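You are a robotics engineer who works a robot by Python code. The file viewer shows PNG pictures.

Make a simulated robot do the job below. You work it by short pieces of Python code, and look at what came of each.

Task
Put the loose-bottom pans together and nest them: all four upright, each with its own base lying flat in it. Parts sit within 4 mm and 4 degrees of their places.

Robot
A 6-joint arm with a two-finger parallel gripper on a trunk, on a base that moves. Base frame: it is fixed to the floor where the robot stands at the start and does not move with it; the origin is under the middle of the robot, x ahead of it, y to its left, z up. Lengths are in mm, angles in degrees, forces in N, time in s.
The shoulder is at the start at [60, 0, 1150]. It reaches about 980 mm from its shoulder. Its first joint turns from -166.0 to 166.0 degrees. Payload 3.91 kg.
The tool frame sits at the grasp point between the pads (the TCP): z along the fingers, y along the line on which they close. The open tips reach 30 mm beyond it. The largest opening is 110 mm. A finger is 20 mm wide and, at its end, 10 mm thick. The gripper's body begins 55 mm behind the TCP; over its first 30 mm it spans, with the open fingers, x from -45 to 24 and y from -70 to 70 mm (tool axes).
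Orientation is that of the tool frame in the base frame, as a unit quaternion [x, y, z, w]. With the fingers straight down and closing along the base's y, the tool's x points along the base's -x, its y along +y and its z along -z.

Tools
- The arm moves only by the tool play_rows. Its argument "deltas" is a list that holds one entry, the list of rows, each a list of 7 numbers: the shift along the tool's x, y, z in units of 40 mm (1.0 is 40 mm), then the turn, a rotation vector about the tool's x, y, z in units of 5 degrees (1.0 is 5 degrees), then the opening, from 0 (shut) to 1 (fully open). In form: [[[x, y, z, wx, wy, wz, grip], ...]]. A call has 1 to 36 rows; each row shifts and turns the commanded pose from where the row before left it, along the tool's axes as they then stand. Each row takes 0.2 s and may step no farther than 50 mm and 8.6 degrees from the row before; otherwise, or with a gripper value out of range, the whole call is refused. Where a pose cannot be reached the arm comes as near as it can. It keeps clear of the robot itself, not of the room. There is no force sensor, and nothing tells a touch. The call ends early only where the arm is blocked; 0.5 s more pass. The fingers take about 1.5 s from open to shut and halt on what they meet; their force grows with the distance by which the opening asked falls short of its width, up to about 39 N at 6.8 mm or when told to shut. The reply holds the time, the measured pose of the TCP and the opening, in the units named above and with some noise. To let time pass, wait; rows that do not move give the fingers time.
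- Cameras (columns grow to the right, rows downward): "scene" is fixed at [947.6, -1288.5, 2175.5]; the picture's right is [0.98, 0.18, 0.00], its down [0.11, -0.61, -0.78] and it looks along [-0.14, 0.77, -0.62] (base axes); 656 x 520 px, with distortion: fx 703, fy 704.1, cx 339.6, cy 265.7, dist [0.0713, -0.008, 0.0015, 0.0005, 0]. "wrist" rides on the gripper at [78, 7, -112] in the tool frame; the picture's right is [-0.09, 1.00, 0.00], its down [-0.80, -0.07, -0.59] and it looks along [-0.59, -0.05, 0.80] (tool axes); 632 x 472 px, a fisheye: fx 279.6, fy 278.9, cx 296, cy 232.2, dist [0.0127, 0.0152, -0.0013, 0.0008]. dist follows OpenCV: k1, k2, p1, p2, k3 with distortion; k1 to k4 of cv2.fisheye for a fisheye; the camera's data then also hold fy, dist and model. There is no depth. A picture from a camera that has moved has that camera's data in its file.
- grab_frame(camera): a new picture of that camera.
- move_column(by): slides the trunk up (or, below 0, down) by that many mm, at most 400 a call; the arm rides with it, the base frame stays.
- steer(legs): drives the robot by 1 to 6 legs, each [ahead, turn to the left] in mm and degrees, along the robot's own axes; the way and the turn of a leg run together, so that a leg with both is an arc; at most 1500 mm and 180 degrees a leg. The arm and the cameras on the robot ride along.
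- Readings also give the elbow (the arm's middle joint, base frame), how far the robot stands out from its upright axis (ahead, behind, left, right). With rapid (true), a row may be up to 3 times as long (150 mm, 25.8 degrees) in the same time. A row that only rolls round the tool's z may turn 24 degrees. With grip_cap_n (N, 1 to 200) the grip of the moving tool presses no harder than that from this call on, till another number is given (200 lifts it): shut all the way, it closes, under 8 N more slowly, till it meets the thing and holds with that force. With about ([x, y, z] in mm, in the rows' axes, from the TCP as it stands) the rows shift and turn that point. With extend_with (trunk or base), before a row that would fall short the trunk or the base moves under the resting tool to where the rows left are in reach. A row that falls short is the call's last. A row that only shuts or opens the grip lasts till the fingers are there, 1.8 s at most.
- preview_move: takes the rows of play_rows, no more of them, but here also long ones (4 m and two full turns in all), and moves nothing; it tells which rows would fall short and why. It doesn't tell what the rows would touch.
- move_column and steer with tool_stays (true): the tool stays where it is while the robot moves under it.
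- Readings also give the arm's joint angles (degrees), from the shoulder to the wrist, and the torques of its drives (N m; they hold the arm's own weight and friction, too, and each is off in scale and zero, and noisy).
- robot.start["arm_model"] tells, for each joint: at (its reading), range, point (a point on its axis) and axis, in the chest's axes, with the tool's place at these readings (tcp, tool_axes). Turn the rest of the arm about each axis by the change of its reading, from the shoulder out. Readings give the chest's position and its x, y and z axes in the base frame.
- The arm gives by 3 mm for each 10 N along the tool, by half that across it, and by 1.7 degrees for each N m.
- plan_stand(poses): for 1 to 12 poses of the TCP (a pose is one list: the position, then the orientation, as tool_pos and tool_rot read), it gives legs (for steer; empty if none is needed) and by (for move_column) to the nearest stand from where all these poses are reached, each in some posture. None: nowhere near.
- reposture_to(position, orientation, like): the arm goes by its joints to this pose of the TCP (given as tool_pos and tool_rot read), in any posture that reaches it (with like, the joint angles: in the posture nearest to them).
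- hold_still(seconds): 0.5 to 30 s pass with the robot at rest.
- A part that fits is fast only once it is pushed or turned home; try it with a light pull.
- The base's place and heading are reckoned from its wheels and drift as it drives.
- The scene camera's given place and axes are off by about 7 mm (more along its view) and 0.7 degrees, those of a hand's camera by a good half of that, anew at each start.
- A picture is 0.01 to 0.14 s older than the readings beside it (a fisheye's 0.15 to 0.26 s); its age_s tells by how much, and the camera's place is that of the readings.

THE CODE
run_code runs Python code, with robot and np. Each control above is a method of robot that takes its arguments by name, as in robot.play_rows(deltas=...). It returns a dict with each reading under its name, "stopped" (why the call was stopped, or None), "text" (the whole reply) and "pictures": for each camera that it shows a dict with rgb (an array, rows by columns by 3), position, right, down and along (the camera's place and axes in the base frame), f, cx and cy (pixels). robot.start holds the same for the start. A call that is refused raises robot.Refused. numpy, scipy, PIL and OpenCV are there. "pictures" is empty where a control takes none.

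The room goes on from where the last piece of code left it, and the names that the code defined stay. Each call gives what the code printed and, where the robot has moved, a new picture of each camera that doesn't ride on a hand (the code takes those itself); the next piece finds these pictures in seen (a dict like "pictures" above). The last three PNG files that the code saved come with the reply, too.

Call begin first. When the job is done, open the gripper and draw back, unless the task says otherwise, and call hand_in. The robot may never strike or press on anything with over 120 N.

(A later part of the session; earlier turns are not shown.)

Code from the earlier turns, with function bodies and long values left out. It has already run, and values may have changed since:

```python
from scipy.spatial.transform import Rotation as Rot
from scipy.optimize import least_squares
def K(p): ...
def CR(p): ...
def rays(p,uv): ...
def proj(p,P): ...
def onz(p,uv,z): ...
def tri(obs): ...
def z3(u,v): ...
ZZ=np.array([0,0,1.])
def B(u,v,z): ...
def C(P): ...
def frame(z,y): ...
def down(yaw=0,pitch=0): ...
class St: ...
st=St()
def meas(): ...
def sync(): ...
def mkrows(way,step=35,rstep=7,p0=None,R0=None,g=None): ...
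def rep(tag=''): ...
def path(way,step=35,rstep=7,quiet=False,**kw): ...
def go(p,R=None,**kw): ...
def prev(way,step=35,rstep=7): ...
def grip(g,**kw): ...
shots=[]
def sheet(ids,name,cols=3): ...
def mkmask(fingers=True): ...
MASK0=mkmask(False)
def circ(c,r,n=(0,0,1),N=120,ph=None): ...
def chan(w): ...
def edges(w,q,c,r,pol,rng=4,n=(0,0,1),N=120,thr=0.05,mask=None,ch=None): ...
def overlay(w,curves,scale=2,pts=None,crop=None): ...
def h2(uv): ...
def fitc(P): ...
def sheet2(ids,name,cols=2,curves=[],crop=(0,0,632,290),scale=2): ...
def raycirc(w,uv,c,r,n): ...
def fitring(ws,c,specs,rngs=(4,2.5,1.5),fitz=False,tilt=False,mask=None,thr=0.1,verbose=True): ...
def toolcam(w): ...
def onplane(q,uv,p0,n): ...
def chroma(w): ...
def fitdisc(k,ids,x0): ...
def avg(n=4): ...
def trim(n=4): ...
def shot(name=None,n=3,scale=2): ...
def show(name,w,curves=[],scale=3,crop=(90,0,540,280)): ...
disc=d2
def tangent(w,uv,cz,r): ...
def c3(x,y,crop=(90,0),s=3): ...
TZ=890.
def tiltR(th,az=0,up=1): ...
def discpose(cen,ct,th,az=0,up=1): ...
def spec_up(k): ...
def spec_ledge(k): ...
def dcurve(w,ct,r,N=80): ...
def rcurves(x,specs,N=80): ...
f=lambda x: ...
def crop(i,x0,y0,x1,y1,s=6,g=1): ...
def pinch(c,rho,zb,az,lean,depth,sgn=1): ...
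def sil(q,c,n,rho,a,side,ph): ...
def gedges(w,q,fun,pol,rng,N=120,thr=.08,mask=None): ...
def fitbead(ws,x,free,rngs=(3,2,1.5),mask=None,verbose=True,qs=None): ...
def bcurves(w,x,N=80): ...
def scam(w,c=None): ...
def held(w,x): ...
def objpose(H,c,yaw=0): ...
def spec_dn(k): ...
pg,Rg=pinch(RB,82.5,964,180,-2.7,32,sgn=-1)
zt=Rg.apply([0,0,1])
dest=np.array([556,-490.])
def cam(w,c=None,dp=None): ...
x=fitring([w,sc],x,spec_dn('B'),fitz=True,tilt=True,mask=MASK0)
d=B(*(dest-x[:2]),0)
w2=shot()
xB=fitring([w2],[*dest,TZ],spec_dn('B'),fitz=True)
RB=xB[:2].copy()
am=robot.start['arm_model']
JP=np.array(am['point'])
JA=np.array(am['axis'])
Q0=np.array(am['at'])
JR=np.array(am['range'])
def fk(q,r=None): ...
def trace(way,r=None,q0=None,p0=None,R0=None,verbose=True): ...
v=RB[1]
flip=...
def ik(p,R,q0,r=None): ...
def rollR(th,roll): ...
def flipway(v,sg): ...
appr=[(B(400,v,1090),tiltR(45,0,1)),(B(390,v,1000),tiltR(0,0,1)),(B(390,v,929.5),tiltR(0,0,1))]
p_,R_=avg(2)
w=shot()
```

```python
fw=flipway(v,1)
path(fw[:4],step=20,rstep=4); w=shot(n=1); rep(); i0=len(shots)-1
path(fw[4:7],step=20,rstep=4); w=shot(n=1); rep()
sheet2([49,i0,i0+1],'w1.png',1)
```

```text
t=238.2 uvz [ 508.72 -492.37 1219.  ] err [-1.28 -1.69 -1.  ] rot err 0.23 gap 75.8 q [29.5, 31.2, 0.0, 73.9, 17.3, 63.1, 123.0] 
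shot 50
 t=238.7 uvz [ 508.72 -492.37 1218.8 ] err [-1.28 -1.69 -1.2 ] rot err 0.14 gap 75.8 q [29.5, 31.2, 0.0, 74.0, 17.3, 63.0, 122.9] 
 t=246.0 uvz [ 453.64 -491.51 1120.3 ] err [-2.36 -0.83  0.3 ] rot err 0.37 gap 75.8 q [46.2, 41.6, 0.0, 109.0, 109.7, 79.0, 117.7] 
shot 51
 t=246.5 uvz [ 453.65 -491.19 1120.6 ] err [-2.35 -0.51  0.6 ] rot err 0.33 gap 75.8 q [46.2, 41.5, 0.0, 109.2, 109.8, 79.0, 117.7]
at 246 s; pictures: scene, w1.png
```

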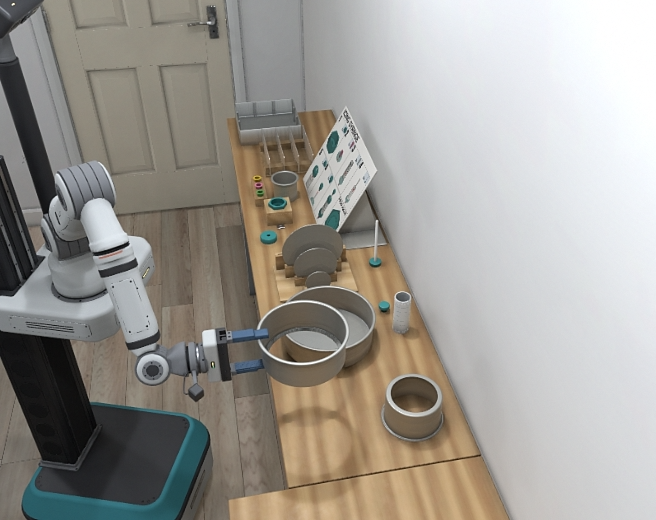

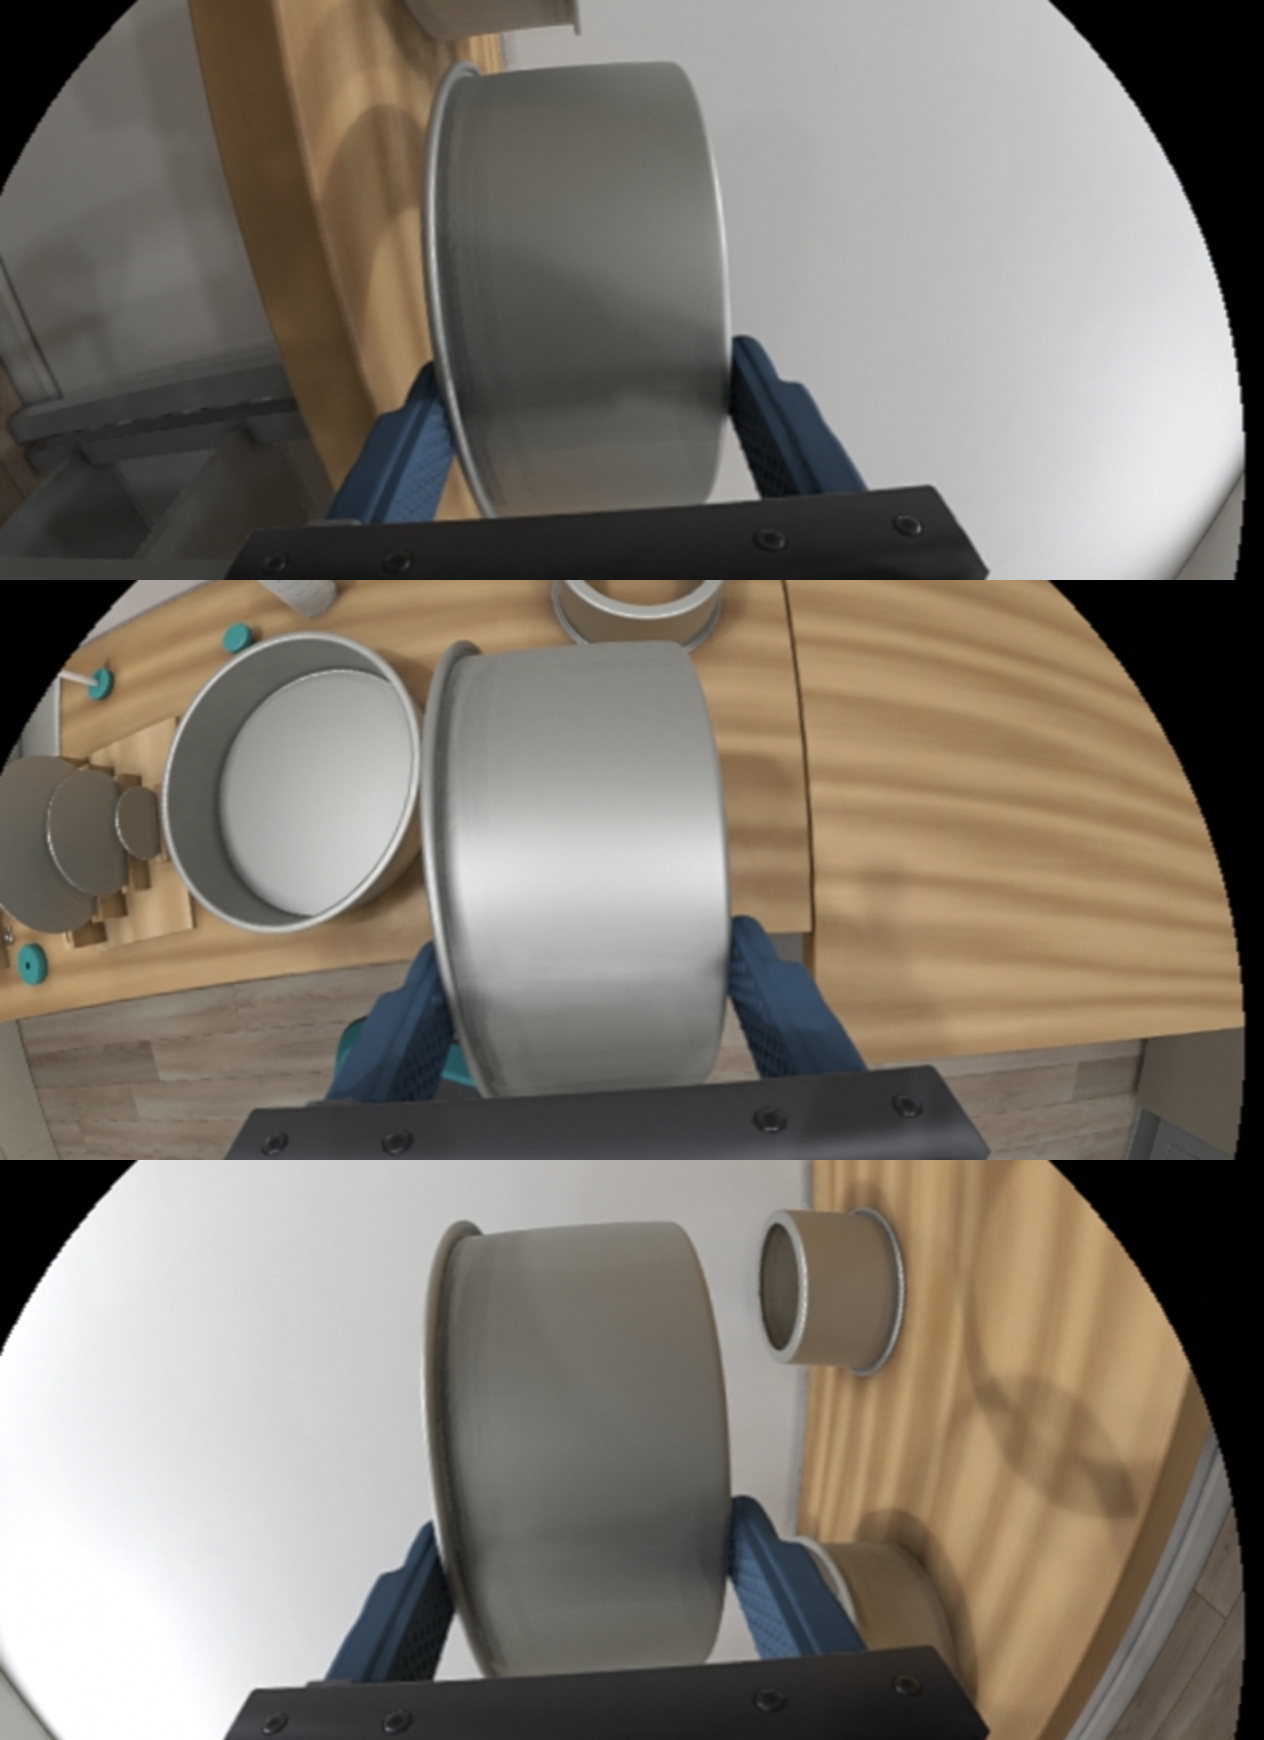

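```python
go(B(455,v,945),step=15); trim()
sc=robot.grab_frame(camera='scene')['pictures']['scene']
RHO={'A':118.3,'B':92.9,'C':67.5,'D':42.1}
x=fitbead([sc],[557,v,981,0,0,RHO['B'],2.43],[0,1,2,3,4],rngs=(4,3,2))
for z in (934,930,928):
    go(B(455,v,z),step=2); print(st.r['joint torques'])
grip(0.8); grip(1.0); w=shot(n=1); show('w1.png',w,crop=(0,0,632,290),scale=2)
go(B(390,v,929),step=12)
```

```text
t=249.3 uvz [ 455.52 -490.53  943.8 ] err [ 0.52  0.15 -1.2 ] rot err 0.32 gap 75.8 q [46.1, 63.8, 0.0, 101.4, 111.9, 84.2, 103.9] 
trim [ 0.43  0.19 -1.1 ] [ 0.29  0.3  -0.2 ]
bead [ 556.01 -491.05  981.96] tilt [-0.47 -0.32] [92.9   2.43] n 232 med 0.15
 t=253.3 uvz [ 453.45 -491.43  935.2 ] err [-1.55 -0.75  1.2 ] rot err 0.52 gap 75.8 q [46.2, 65.3, 0.0, 100.5, 112.0, 85.1, 103.3] 
[-0.46, -25.91, 0.61, -4.02, 0.46, 1.7, -0.11]
 t=254.2 uvz [ 454.45 -491.07  930.6 ] err [-0.55 -0.39  0.6 ] rot err 0.52 gap 75.8 q [46.2, 65.8, 0.0, 100.3, 112.1, 85.2, 103.0] 
[-0.06, -25.27, 0.63, -4.15, 0.35, 1.69, -0.07]
 t=254.9 uvz [ 453.72 -490.47  929.3 ] err [-1.28  0.21  1.3 ] rot err 0.52 gap 75.8 q [46.2, 66.2, 0.0, 99.9, 112.1, 85.2, 102.9] 
[-0.11, -26.54, 0.66, -3.43, 0.39, 1.63, -0.1]
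grip t=255.6 uvz [ 453.56 -490.62  929.2 ] err [-1.44  0.06  1.2 ] rot err 0.46 gap 87.9 q [46.2, 66.1, 0.0, 100.0, 112.1, 85.1, 103.0] 
grip t=256.4 uvz [ 453.61 -490.75  928.9 ] err [-1.39 -0.07  0.9 ] rot err 0.46 gap 110.1 q [46.1, 66.1, 0.0, 99.9, 112.1, 85.1, 103.0] 
shot 52
 t=258.5 uvz [ 386.78 -491.08  929.  ] err [-3.22 -0.4   0.  ] rot err 0.46 gap 110.1 q [53.5, 65.0, 0.0, 104.2, 105.1, 87.6, 100.5]
at 259 s; pictures: scene, w1.png
```

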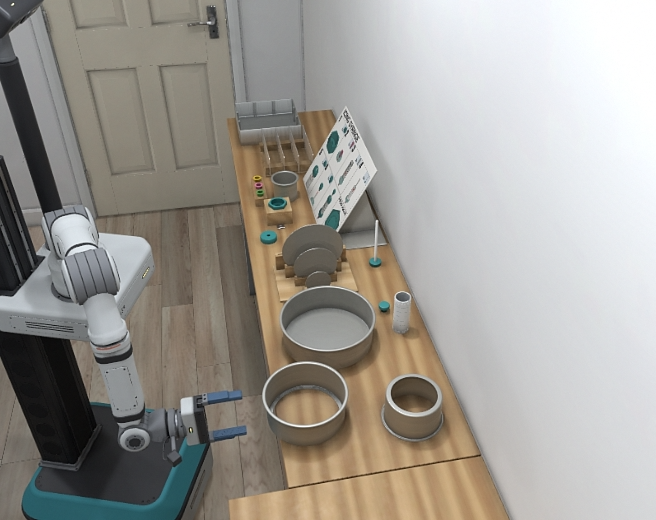

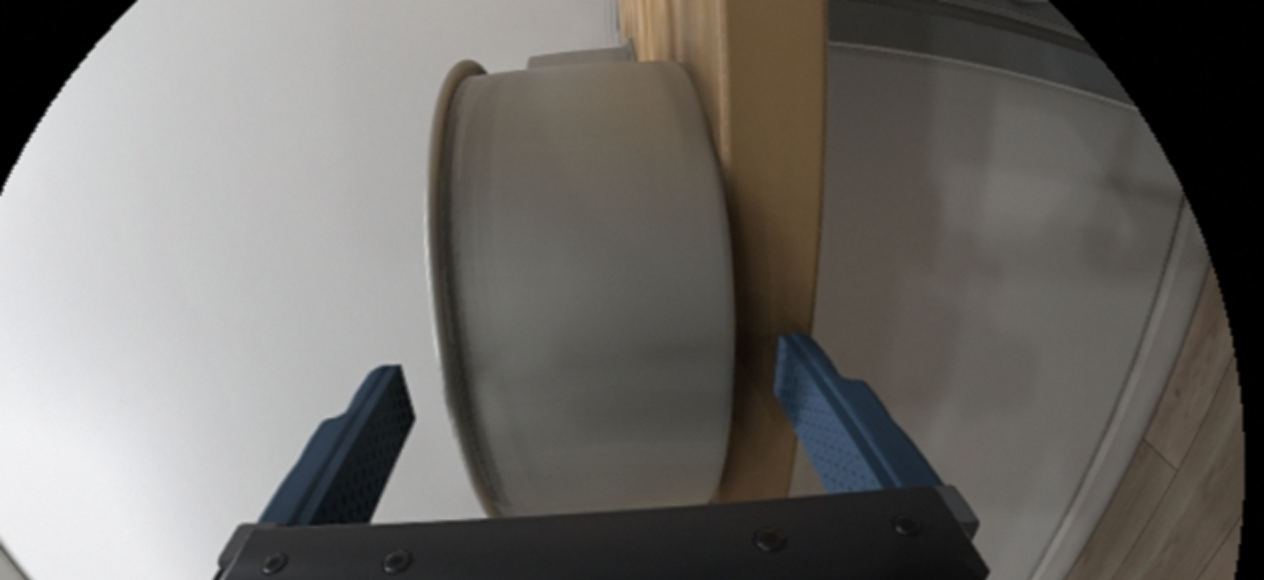

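```python
way=[(B(390,v,1080),rollR(0,180)),(B(420,v,1120),rollR(25,90)),(B(460,v,1120),rollR(45,0)),(B(530,v,1090),down(-90))]
trace(way); path(way); w1=shot()
xb=fitbead([w1],[556,v,965,0,0,RHO['B'],2.43],[0,1,2])
xl=fitring([w1],[556,v,TZ],spec_ledge('B'),fitz=True)
RB=xb[:2].copy()
show('w1.png',w1,bcurves(w1,xb)+rcurves(xl,spec_ledge('B')))
st.g=0.25
path([(B(600,-300,1170),down(-45)),(B(661.6,4.6,1170),down(0)),(B(661.6,4.6,1115),down(0))]); trim()
w=shot(); x=disc['B']; show('w2.png',w,[circ([661.6,4.6,985.6],85.4,(0,1,0),N=60)])
```

```text
[ 390. -491. 1080.] [ 53.  45.   0. 113. 104.  84. 112.] margin 28 dq 4 wrist [ 185. -491. 1080.]
[ 420. -491. 1120.] [ 48.  31.   0. 110.  89.  58.  44.] margin 32 dq 5 wrist [ 234. -491. 1207.]
[ 460. -491. 1120.] [ 40.  30.   0. 101.  63.  44. -17.] margin 38 dq 5 wrist [ 315. -491. 1265.]
[ 530. -491. 1090.] [23. 45.  0. 68.  0. 67. 45.] margin 48 dq 12 wrist [ 530. -491. 1295.]
 t=267.7 uvz [ 526.67 -491.24 1092.4 ] err [-3.33 -0.56  2.4 ] rot err 0.33 gap 110.1 q [23.5, 44.6, 0.0, 68.4, 0.1, 66.5, 44.9] 
shot 53
bead [ 556.16 -491.96  964.96] tilt [0. 0.] [92.9   2.43] n 220 med 0.17
ring [ 556.33 -491.66  890.53] tilt [0. 0.] n 193 med 0.21
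 t=273.2 uvz [ 657.25    6.96 1114.7 ] err [-4.35  2.36 -0.3 ] rot err 0.16 gap 27.3 q [-24.1, 34.1, 0.0, 83.7, -0.2, 61.9, 2.9] 
trim [-5.61  0.17 -0.53] [-0.16 -0.2  -0.08]
shot 54
at 277 s; pictures: scene, w1.png, w2.png
```

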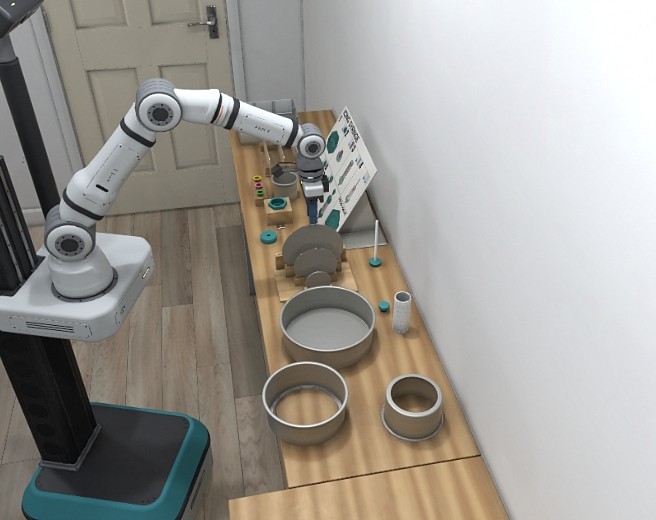

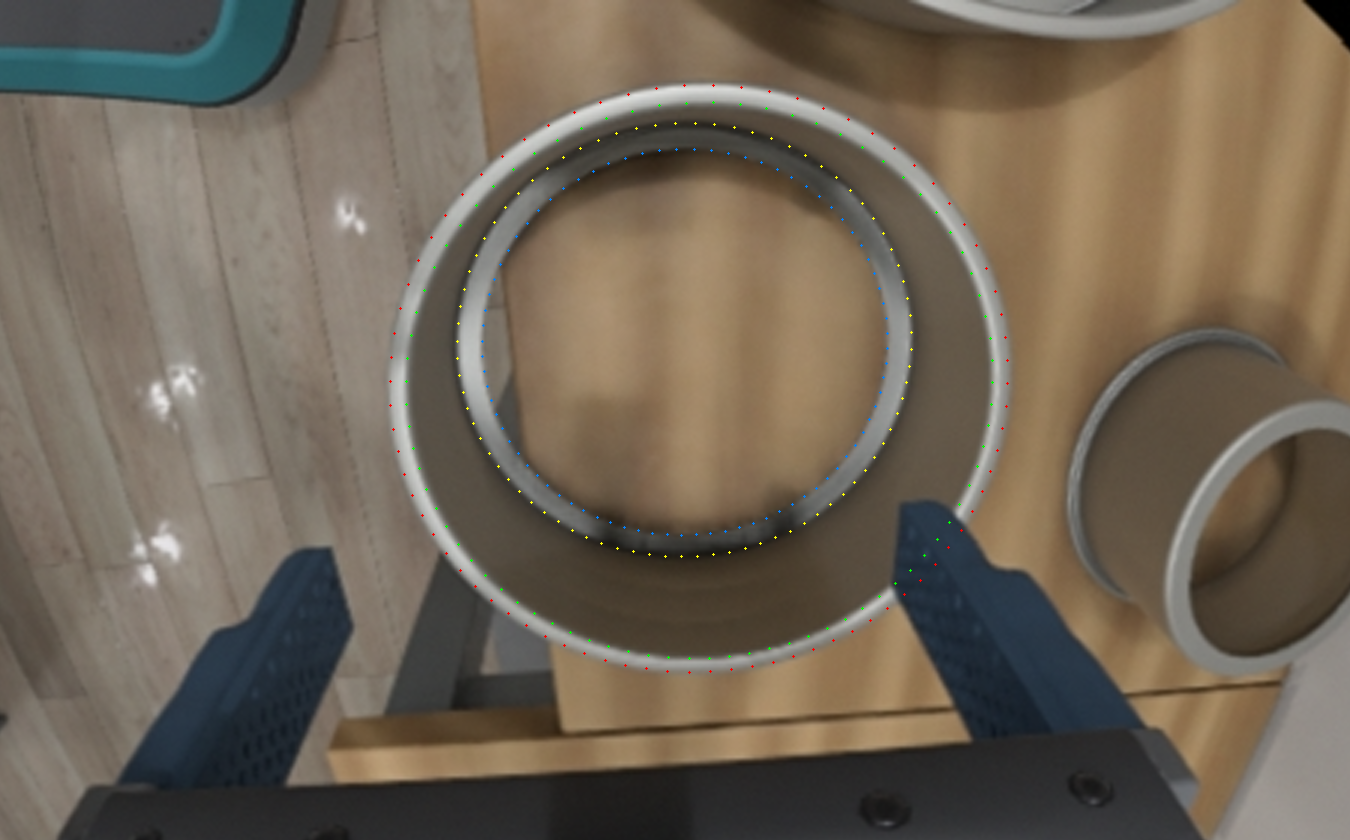

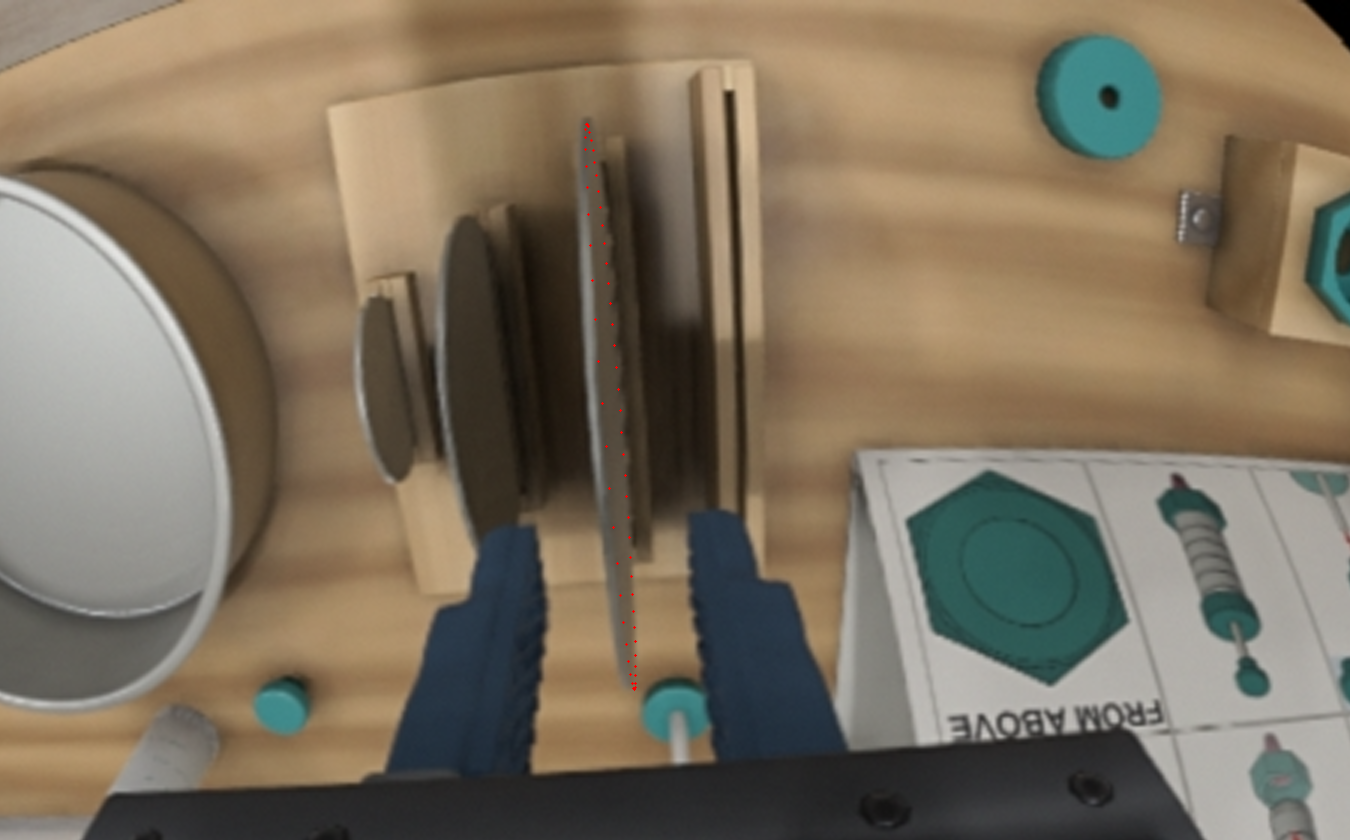

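```python
def twotan(w,a,b,zbot=899.):
    q=cam(w); o=C(q['position'])[[0,2]]; rowsA=[];rhs=[]
    for uv,sg in ((a,1),(b,-1)):
        d=C(rays(q,[uv])[0])[[0,2]]; d/=np.linalg.norm(d); n=np.array([-d[1],d[0]])*sg
        rowsA.append([n[0],n[1]-1]); rhs.append(n@o-n[1]*zbot)
    u,r=np.linalg.solve(rowsA,rhs); return u,r,zbot+r
print('A',twotan(shots[21],c3(583,42),c3(639,741))); print('B',twotan(shots[54],c3(587,116),c3(634,693)))
go(B(661.2,4.4,1085.5),step=10); trim(); grip(0.0); pg,Rg=avg(2); print(C(pg),st.r['finger_gap'])
go(B(661.2,4.4,1150),step=8); go(B(661.2,4.4,1240),step=20)
w=shot(); show('w1.png',w)
```

```text
A (np.float64(661.6514879542603), np.float64(111.83164894315647), np.float64(1010.8316489431564))
B (np.float64(660.9843545556755), np.float64(86.88034622587884), np.float64(985.8803462258788))
 t=278.4 uvz [ 661.99    4.79 1087.4 ] err [0.79 0.39 1.9 ] rot err 0.27 gap 27.3 q [-24.0, 36.4, 0.0, 84.2, -0.2, 59.1, 2.7] 
trim [1.07 0.28 1.6 ] [-0.16 -0.2  -0.08]
grip t=282.0 uvz [ 662.38    3.88 1086.1 ] err [ 1.18 -0.52  0.6 ] rot err 0.53 gap 1.0 q [-23.8, 36.7, 0.0, 84.0, 0.5, 59.3, 1.8] 
[ 662.36    3.83 1086.1 ] 1.0
 t=285.2 uvz [ 661.75    4.45 1151.6 ] err [0.55 0.05 1.6 ] rot err 0.57 gap 1.0 q [-23.8, 33.3, 0.0, 79.2, 0.4, 67.7, 1.8] 
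 t=286.5 uvz [ 662.11    3.45 1240.  ] err [ 0.91 -0.95  0.  ] rot err 0.57 gap 1.0 q [-23.7, 30.7, 0.0, 69.6, 0.4, 79.9, 1.8] 
shot 55
at 288 s; pictures: scene, w1.png
```

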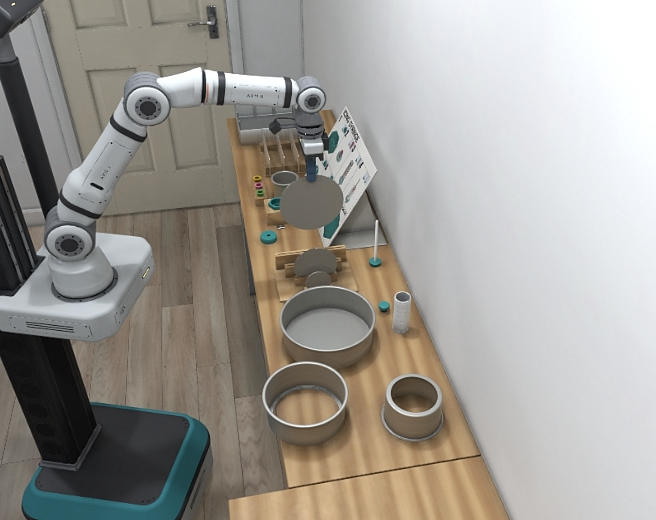

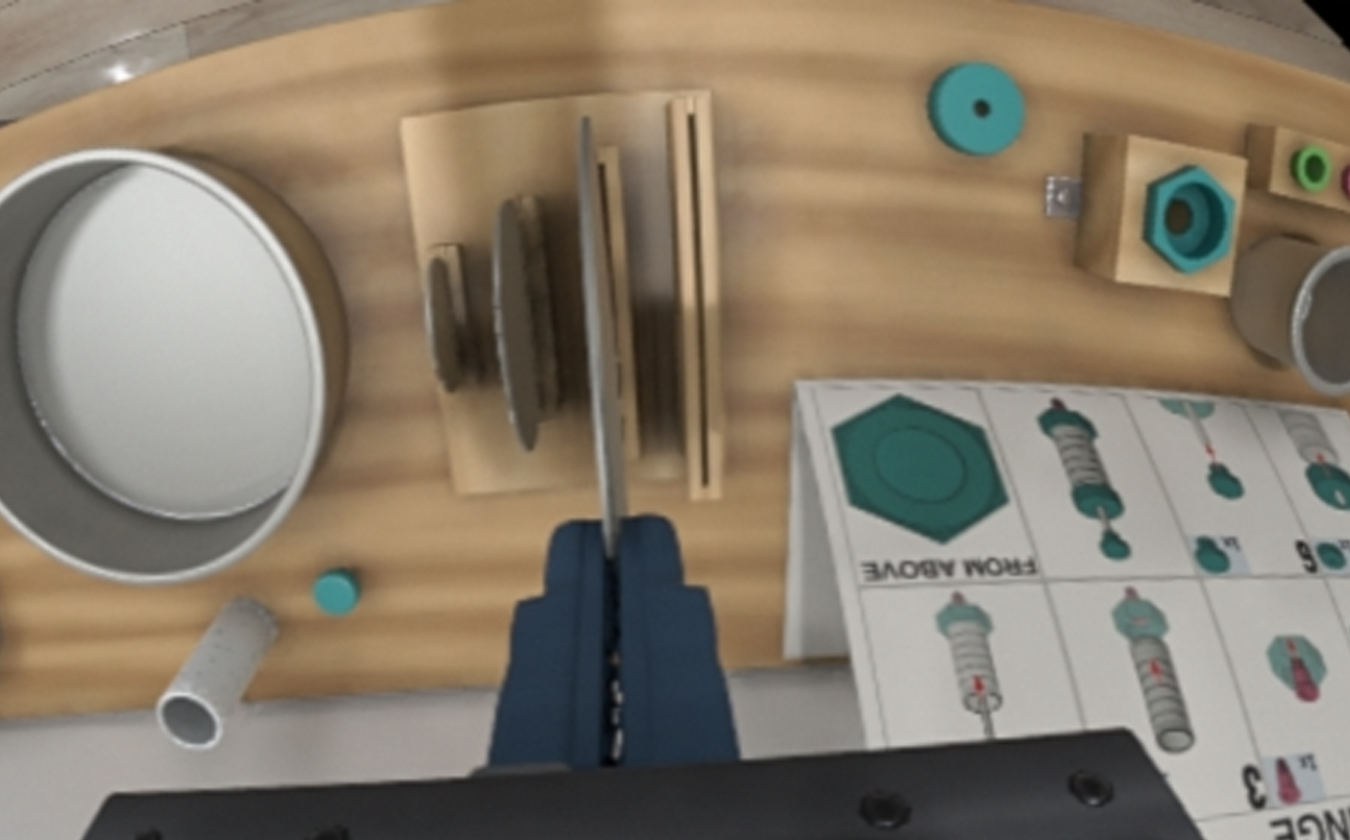

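```python
rB=86.2
print(tangent(shots[55],c3(586,116),100.4,rB+.5)[0])
ctB=np.array([1.2,0,100.4]); th=32
way=[(B(600,-300,1240),down(-45)),(B(520,RB[1],1200),down(-90,20)),discpose((RB[0]+3,RB[1],1060),ctB,th),discpose((RB[0]+3,RB[1],1020),ctB,th)]
trace(way+[discpose((RB[0]+11,RB[1],941),ctB,th)]); path(way,step=25,rstep=5); trim()
w=shot(); xb=fitbead([w],[*RB,965,0,0,RHO['B'],2.43],[0,1,2],mask=MASK0); xl=fitring([w],[*RB,TZ],spec_ledge('B'),fitz=True)
show('w1.png',w,[dcurve(w,ctB,rB)]+bcurves(w,xb))
```

```text
-0.3230569794026103
[ 600. -300. 1240.] [ 6. 31.  0. 69.  0. 80. 18.] margin 35 dq 3 wrist [ 600. -300. 1445.]
[ 520. -492. 1200.] [ 19.  33.   0.  75. -17.  61.  56.] margin 38 dq 5 wrist [ 520. -422. 1393.]
[ 474. -493. 1113.] [ 41.  33.   0. 104.  84.  49. -36.] margin 43 dq 15 wrist [ 300. -493. 1222.]
[ 474. -493. 1073.] [ 41.  37.   0. 105.  88.  49. -43.] margin 42 dq 3 wrist [ 300. -493. 1182.]
[ 482. -493.  994.] [ 40.  46.   0. 104.  96.  49. -53.] margin 42 dq 4 wrist [ 308. -493. 1103.]
 t=296.5 uvz [ 476.93 -495.37 1073.7 ] err [ 2.92 -2.21  0.5 ] rot err 0.38 gap 1.0 q [41.0, 37.1, 0.0, 103.8, 87.4, 48.9, -42.0] 
trim [ 3.29 -2.36  0.7 ] [-0.09  0.16  0.33]
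shot 56
bead [ 556.98 -492.13  964.3 ] tilt [0. 0.] [92.9   2.43] n 174 med 0.44
ring [ 553.01 -491.38  893.14] tilt [0. 0.] n 58 med 0.17
at 301 s; pictures: scene, w1.png
```

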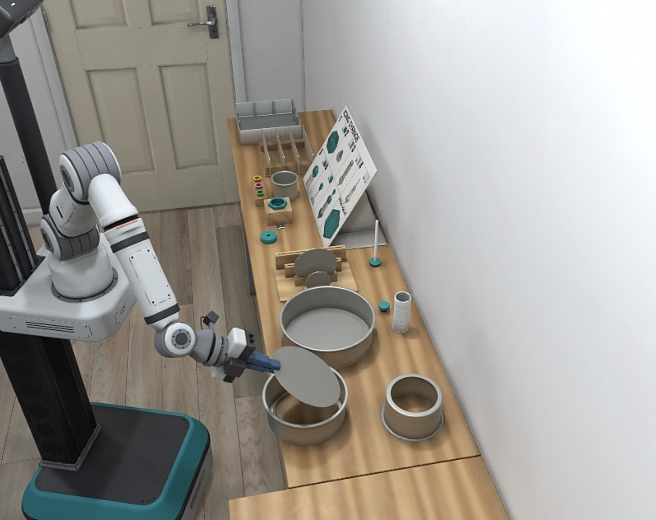

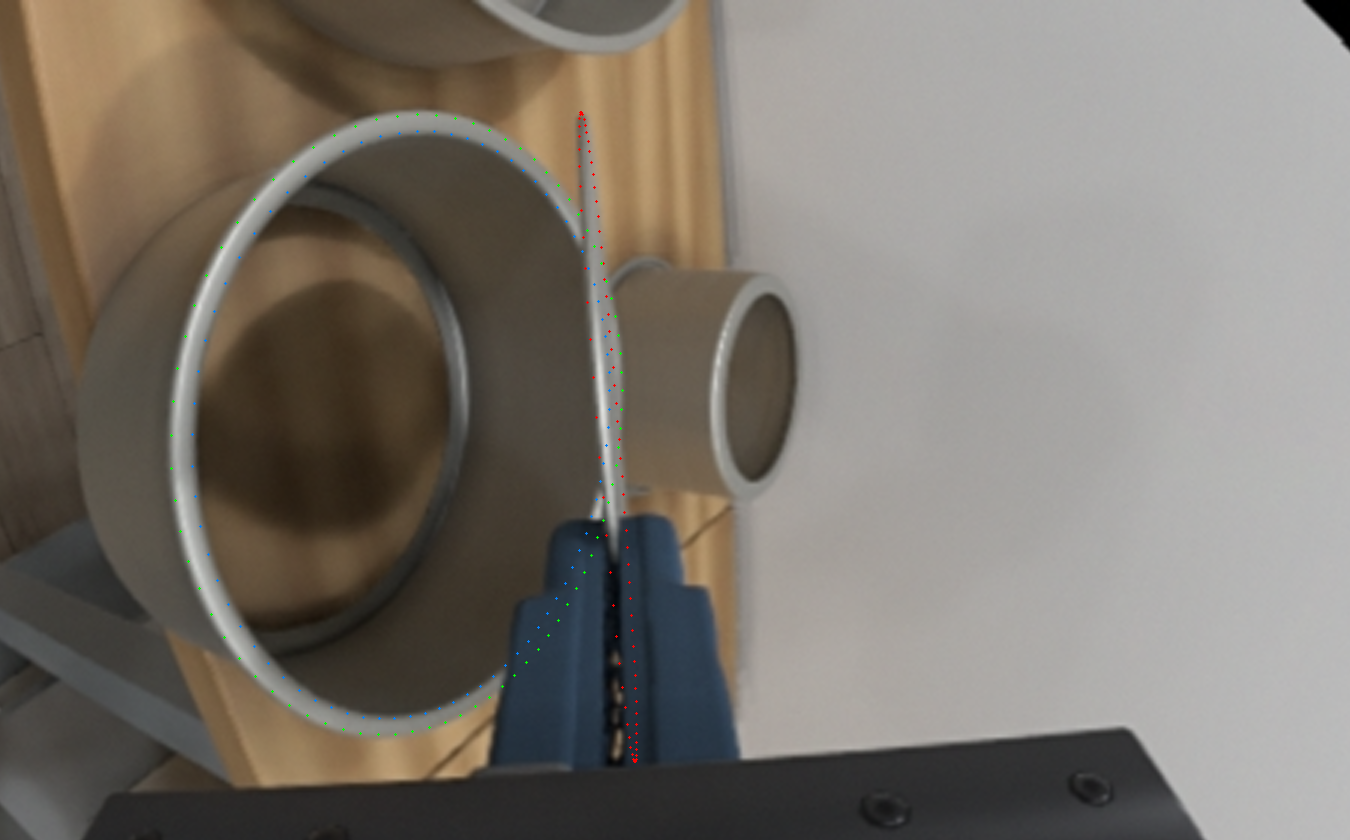

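```python
ctB=np.array([0.3,0,100.4]); RB=np.array([556.5,-492.0])
path([discpose((RB[0]+4,RB[1],965),ctB,th),discpose((RB[0]+7,RB[1],950),ctB,th)],step=5); trim(2)
path([discpose((RB[0]+10.5,RB[1],941),ctB,th)],step=2); trim(2)
w=shot(); rep(); xb=fitbead([w],[*RB,965,0,0,RHO['B'],2.43],[0,1,2],mask=MASK0)
show('w1.png',w,bcurves(w,np.r_[RB,965,0,0,RHO['B'],2.43]))
def gpath(way,**kw):
    "way: (p,R,g), one row each"
    rows=[]; p0,R0=st.p,st.R
    for p,R,g in way:
        r_,_=mkrows([(p,R)],49,8.5,p0,R0,float(g)); rows+=r_; p0,R0=p,R
    st.r=robot.play_rows(deltas=[rows],**kw); st.p,st.R,st.g=p0,R0,float(way[-1][2])
    if st.r['stopped']: rep('!!'); print(st.r['text']); sync(); raise RuntimeError('stopped')
    rep()
def lowpose(pt,ov,th,gap,az=0,x0=0):
    "lower pad's point `ov` behind the tip goes to pt (base frame)"
    R=tiltR(th,az,1); return (pt-R.apply([x0,-gap/2,30-ov]),R,gap/110)
ov=30-(ctB[2]-rB); pt=st.p+st.R.apply([0,-1.2,30-ov]); print(ov,C(pt))
gpath([lowpose(pt,ov,th,g) for g in (6,6,11,16,21,26,30,30)])
w=shot(n=1); show('w2.png',w)
```

```text
t=304.2 uvz [ 477.8  -492.06 1002.4 ] err [-0.56  0.24 -0.8 ] rot err 0.28 gap 1.0 q [40.7, 44.6, 0.0, 104.4, 95.2, 49.0, -52.5] 
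trim [-0.57  0.19 -0.6 ] [ 0.2  -0.15 -0.12]
 t=306.7 uvz [ 482.27 -490.81  992.9 ] err [ 0.41  1.49 -1.3 ] rot err 0.40 gap 1.0 q [40.4, 45.9, 0.0, 103.6, 95.3, 49.0, -53.1] 
trim [ 0.45  1.59 -1.3 ] [ 0.27 -0.09  0.28]
shot 57
 t=309.7 uvz [ 481.9  -492.28  994.3 ] err [0.05 0.02 0.1 ] rot err 0.33 gap 1.0 q [40.3, 45.5, 0.0, 103.8, 95.7, 48.3, -53.3] 
bead [ 559.08 -492.48  965.  ] tilt [0. 0.] [92.9   2.43] n 147 med 0.26
15.799999999999997 [ 493.26 -492.3   985.66]
 t=311.4 uvz [ 489.32 -493.36 1006.8 ] err [ 0.15 -1.06  0.89] rot err 0.49 gap 30.4 q [39.7, 44.5, 0.0, 103.1, 94.5, 47.8, -50.8] 
shot 58
at 312 s; pictures: scene, w1.png, w2.png
```

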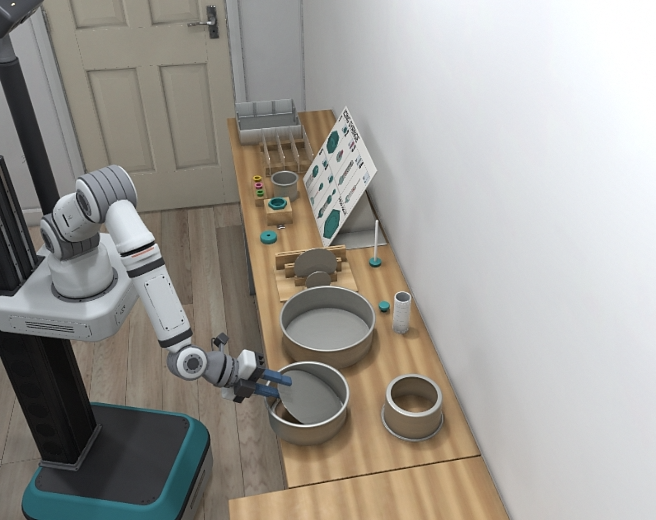

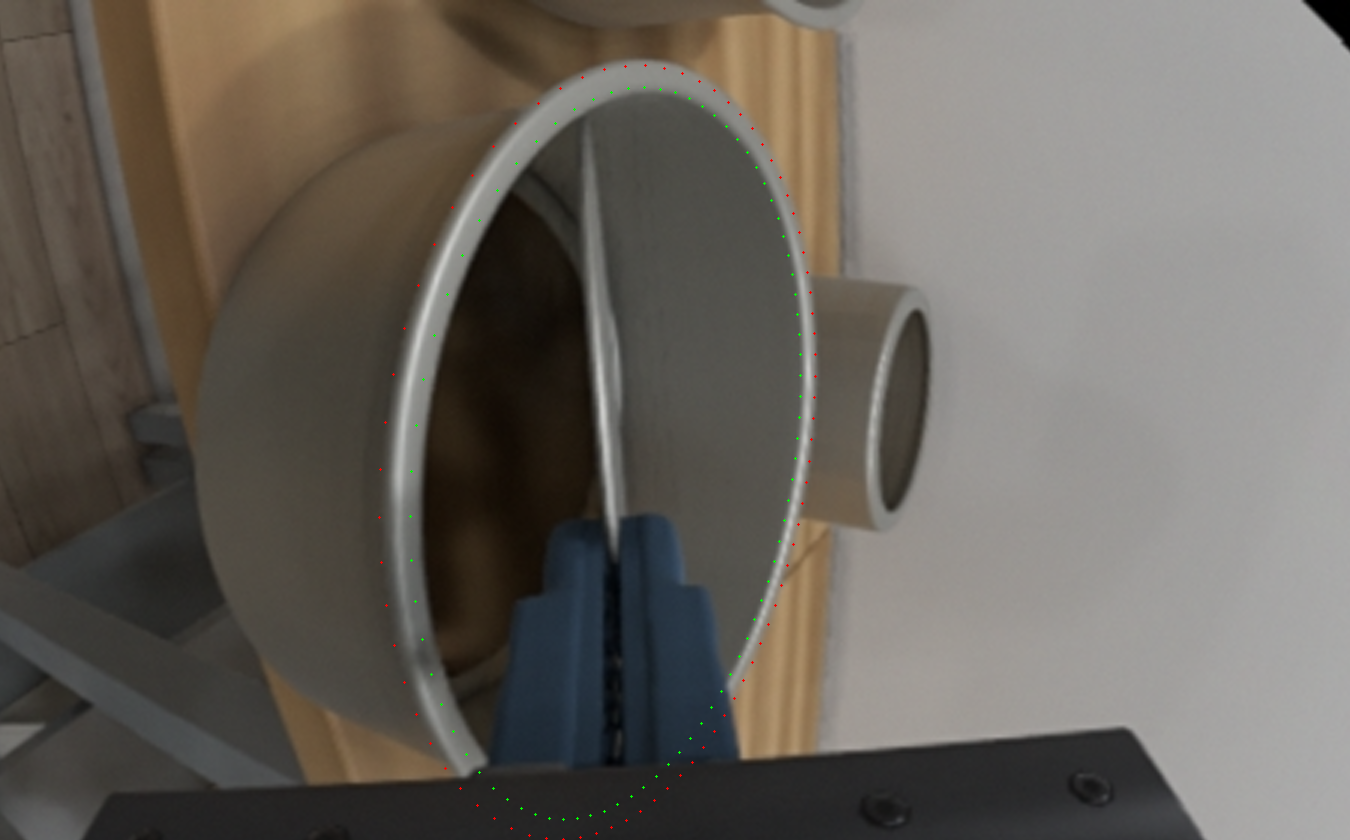

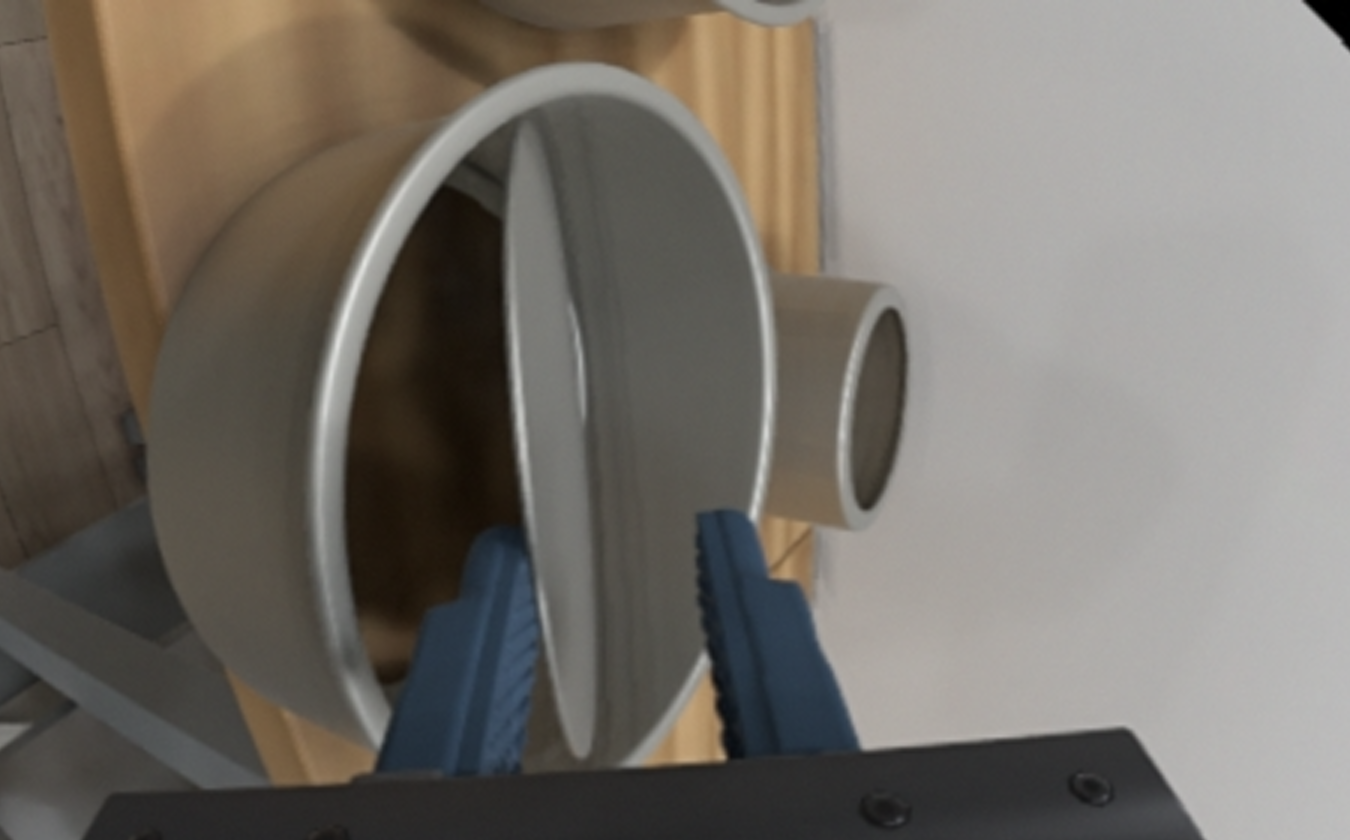

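```python
way=[lowpose(pt,ov,t,30) for t in np.arange(35,76,2.5)]
trace([(p,R) for p,R,g in way[::4]])
gpath(way); w=shot(n=1); show('w1.png',w)
pt2=B(488.7,-492.3,969)
gpath([lowpose(pt+(pt2-pt)*k,ov,75,30) for k in np.linspace(.15,1,7)]); w=shot(n=1); show('w2.png',w)
```

```text
[ 490. -492. 1006.] [ 39.  44.   0. 103.  92.  46. -48.] margin 44 dq 3 wrist [ 322. -492. 1124.]
[ 494. -492. 1006.] [ 37.  42.   0. 100.  77.  38. -32.] margin 45 dq 8 wrist [ 349. -492. 1151.]
[ 497. -492. 1006.] [ 34.  42.   0.  96.  57.  34. -12.] margin 49 dq 11 wrist [ 380. -492. 1174.]
[ 501. -492. 1005.] [31. 42.  0. 92. 35. 36. 10.] margin 53 dq 11 wrist [ 414. -492. 1191.]
[ 504. -492. 1003.] [29. 44.  0. 86. 17. 42. 28.] margin 58 dq 10 wrist [ 451. -492. 1201.]
 t=315.7 uvz [ 504.35 -494.2  1002.7 ] err [ 0.27 -1.9  -0.56] rot err 0.17 gap 30.4 q [28.6, 44.3, 0.0, 85.6, 17.3, 41.5, 27.9] 
shot 59
 t=317.9 uvz [ 500.06 -493.91  987.2 ] err [ 0.55 -1.61  0.6 ] rot err 0.17 gap 30.6 q [28.9, 45.3, 0.0, 86.5, 18.1, 39.7, 26.5] 
shot 60
at 318 s; pictures: scene, w1.png, w2.png
```

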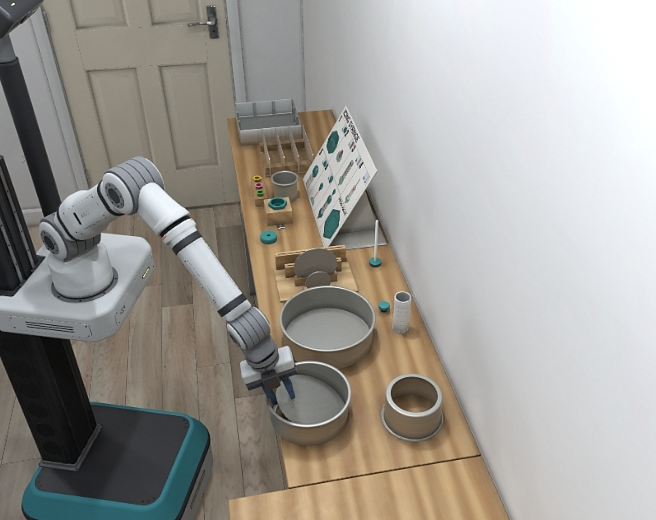

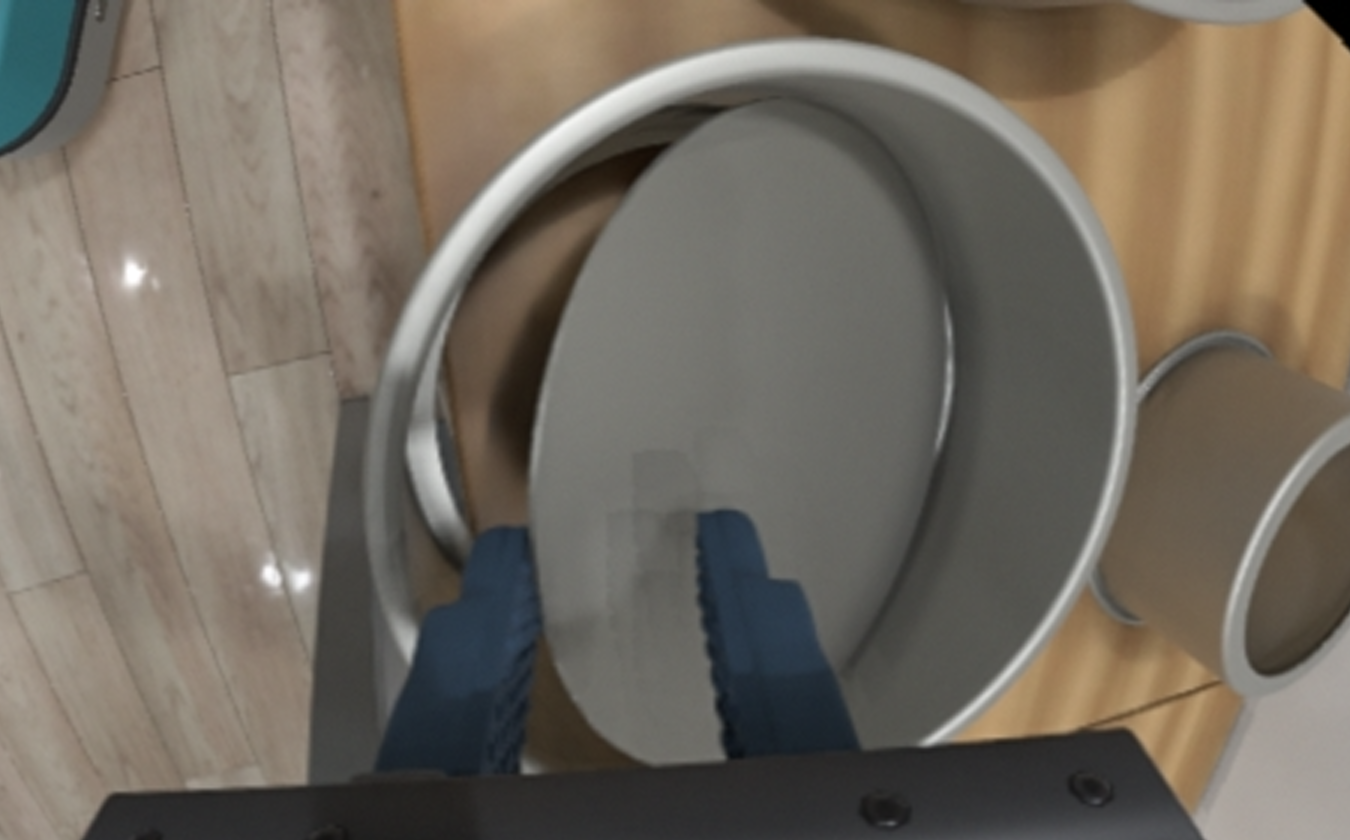

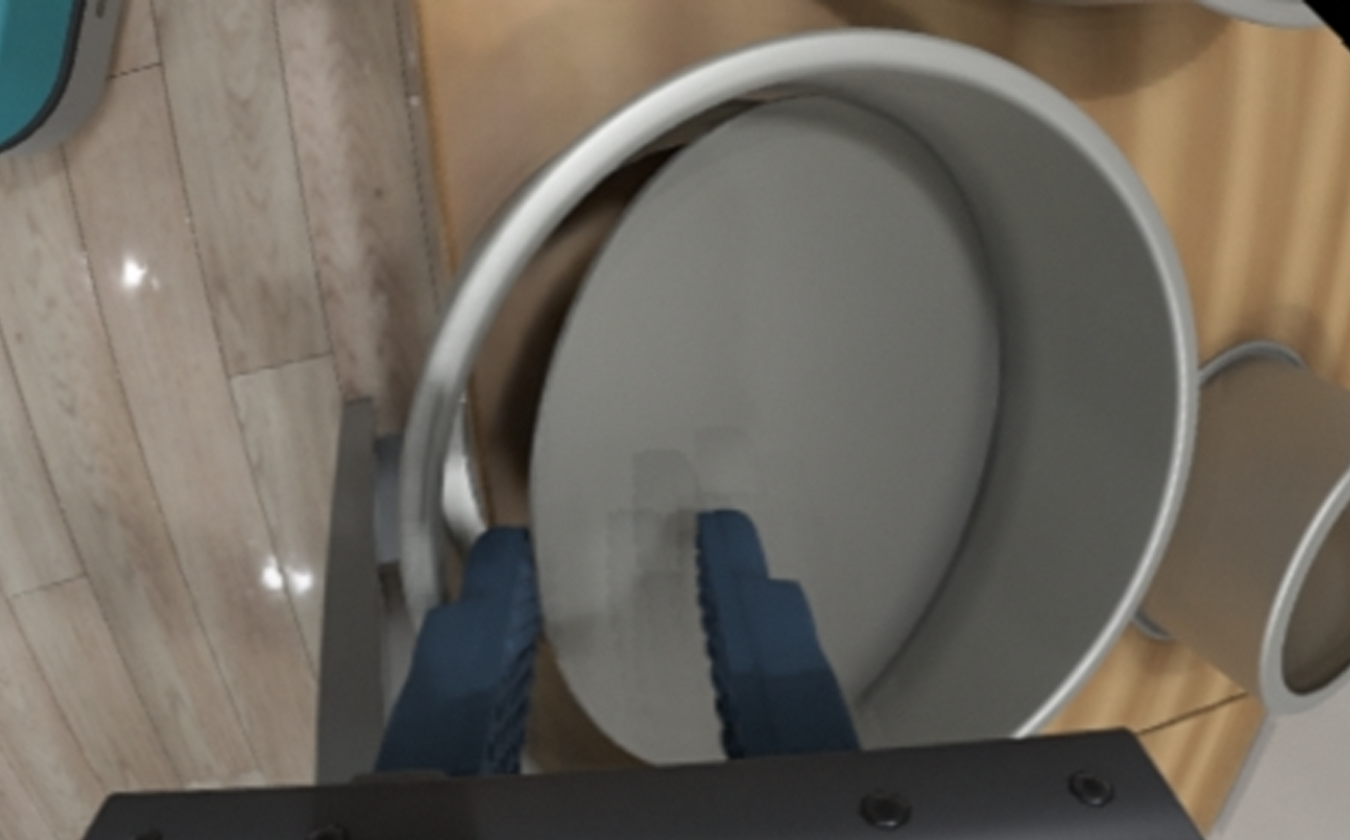

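```python
zt=st.R.apply([0,0,1]); go(st.p-zt*25,step=6); go(st.p-zt*40,step=20); st.g=1.
path([(B(540,RB[1],1090),down(-90))]); grip(1.); w=shot()
xb=fitbead([w],[560,-492,965,0,0,RHO['B'],2.43],[0,1,2]); RB=xb[:2].copy()
show('w1.png',w,[circ([*RB,896],rB,N=40)])
```

```text
t=319.8 uvz [ 492.95 -491.77 1010.8 ] err [-0.09  0.53  0.05] rot err 0.17 gap 30.1 q [29.3, 42.8, 0.0, 87.2, 17.6, 41.6, 27.0] 
 t=320.7 uvz [ 483.95 -492.54 1049.4 ] err [ 1.26 -0.24  0.02] rot err 0.09 gap 30.1 q [30.0, 38.9, 0.0, 87.6, 16.6, 45.1, 27.7] 
 t=321.8 uvz [ 539.47 -489.81 1089.2 ] err [-0.53  2.19 -0.8 ] rot err 0.53 gap 108.6 q [22.6, 46.8, 0.0, 64.9, -0.3, 68.4, 46.5] 
grip t=322.2 uvz [ 539.68 -490.11 1089.2 ] err [-0.32  1.89 -0.8 ] rot err 0.48 gap 110.2 q [22.7, 46.7, 0.0, 64.9, -0.2, 68.3, 46.4] 
shot 61
bead [ 562.57 -490.46  964.48] tilt [0. 0.] [92.9   2.43] n 220 med 0.17
at 324 s; pictures: scene, w1.png
```

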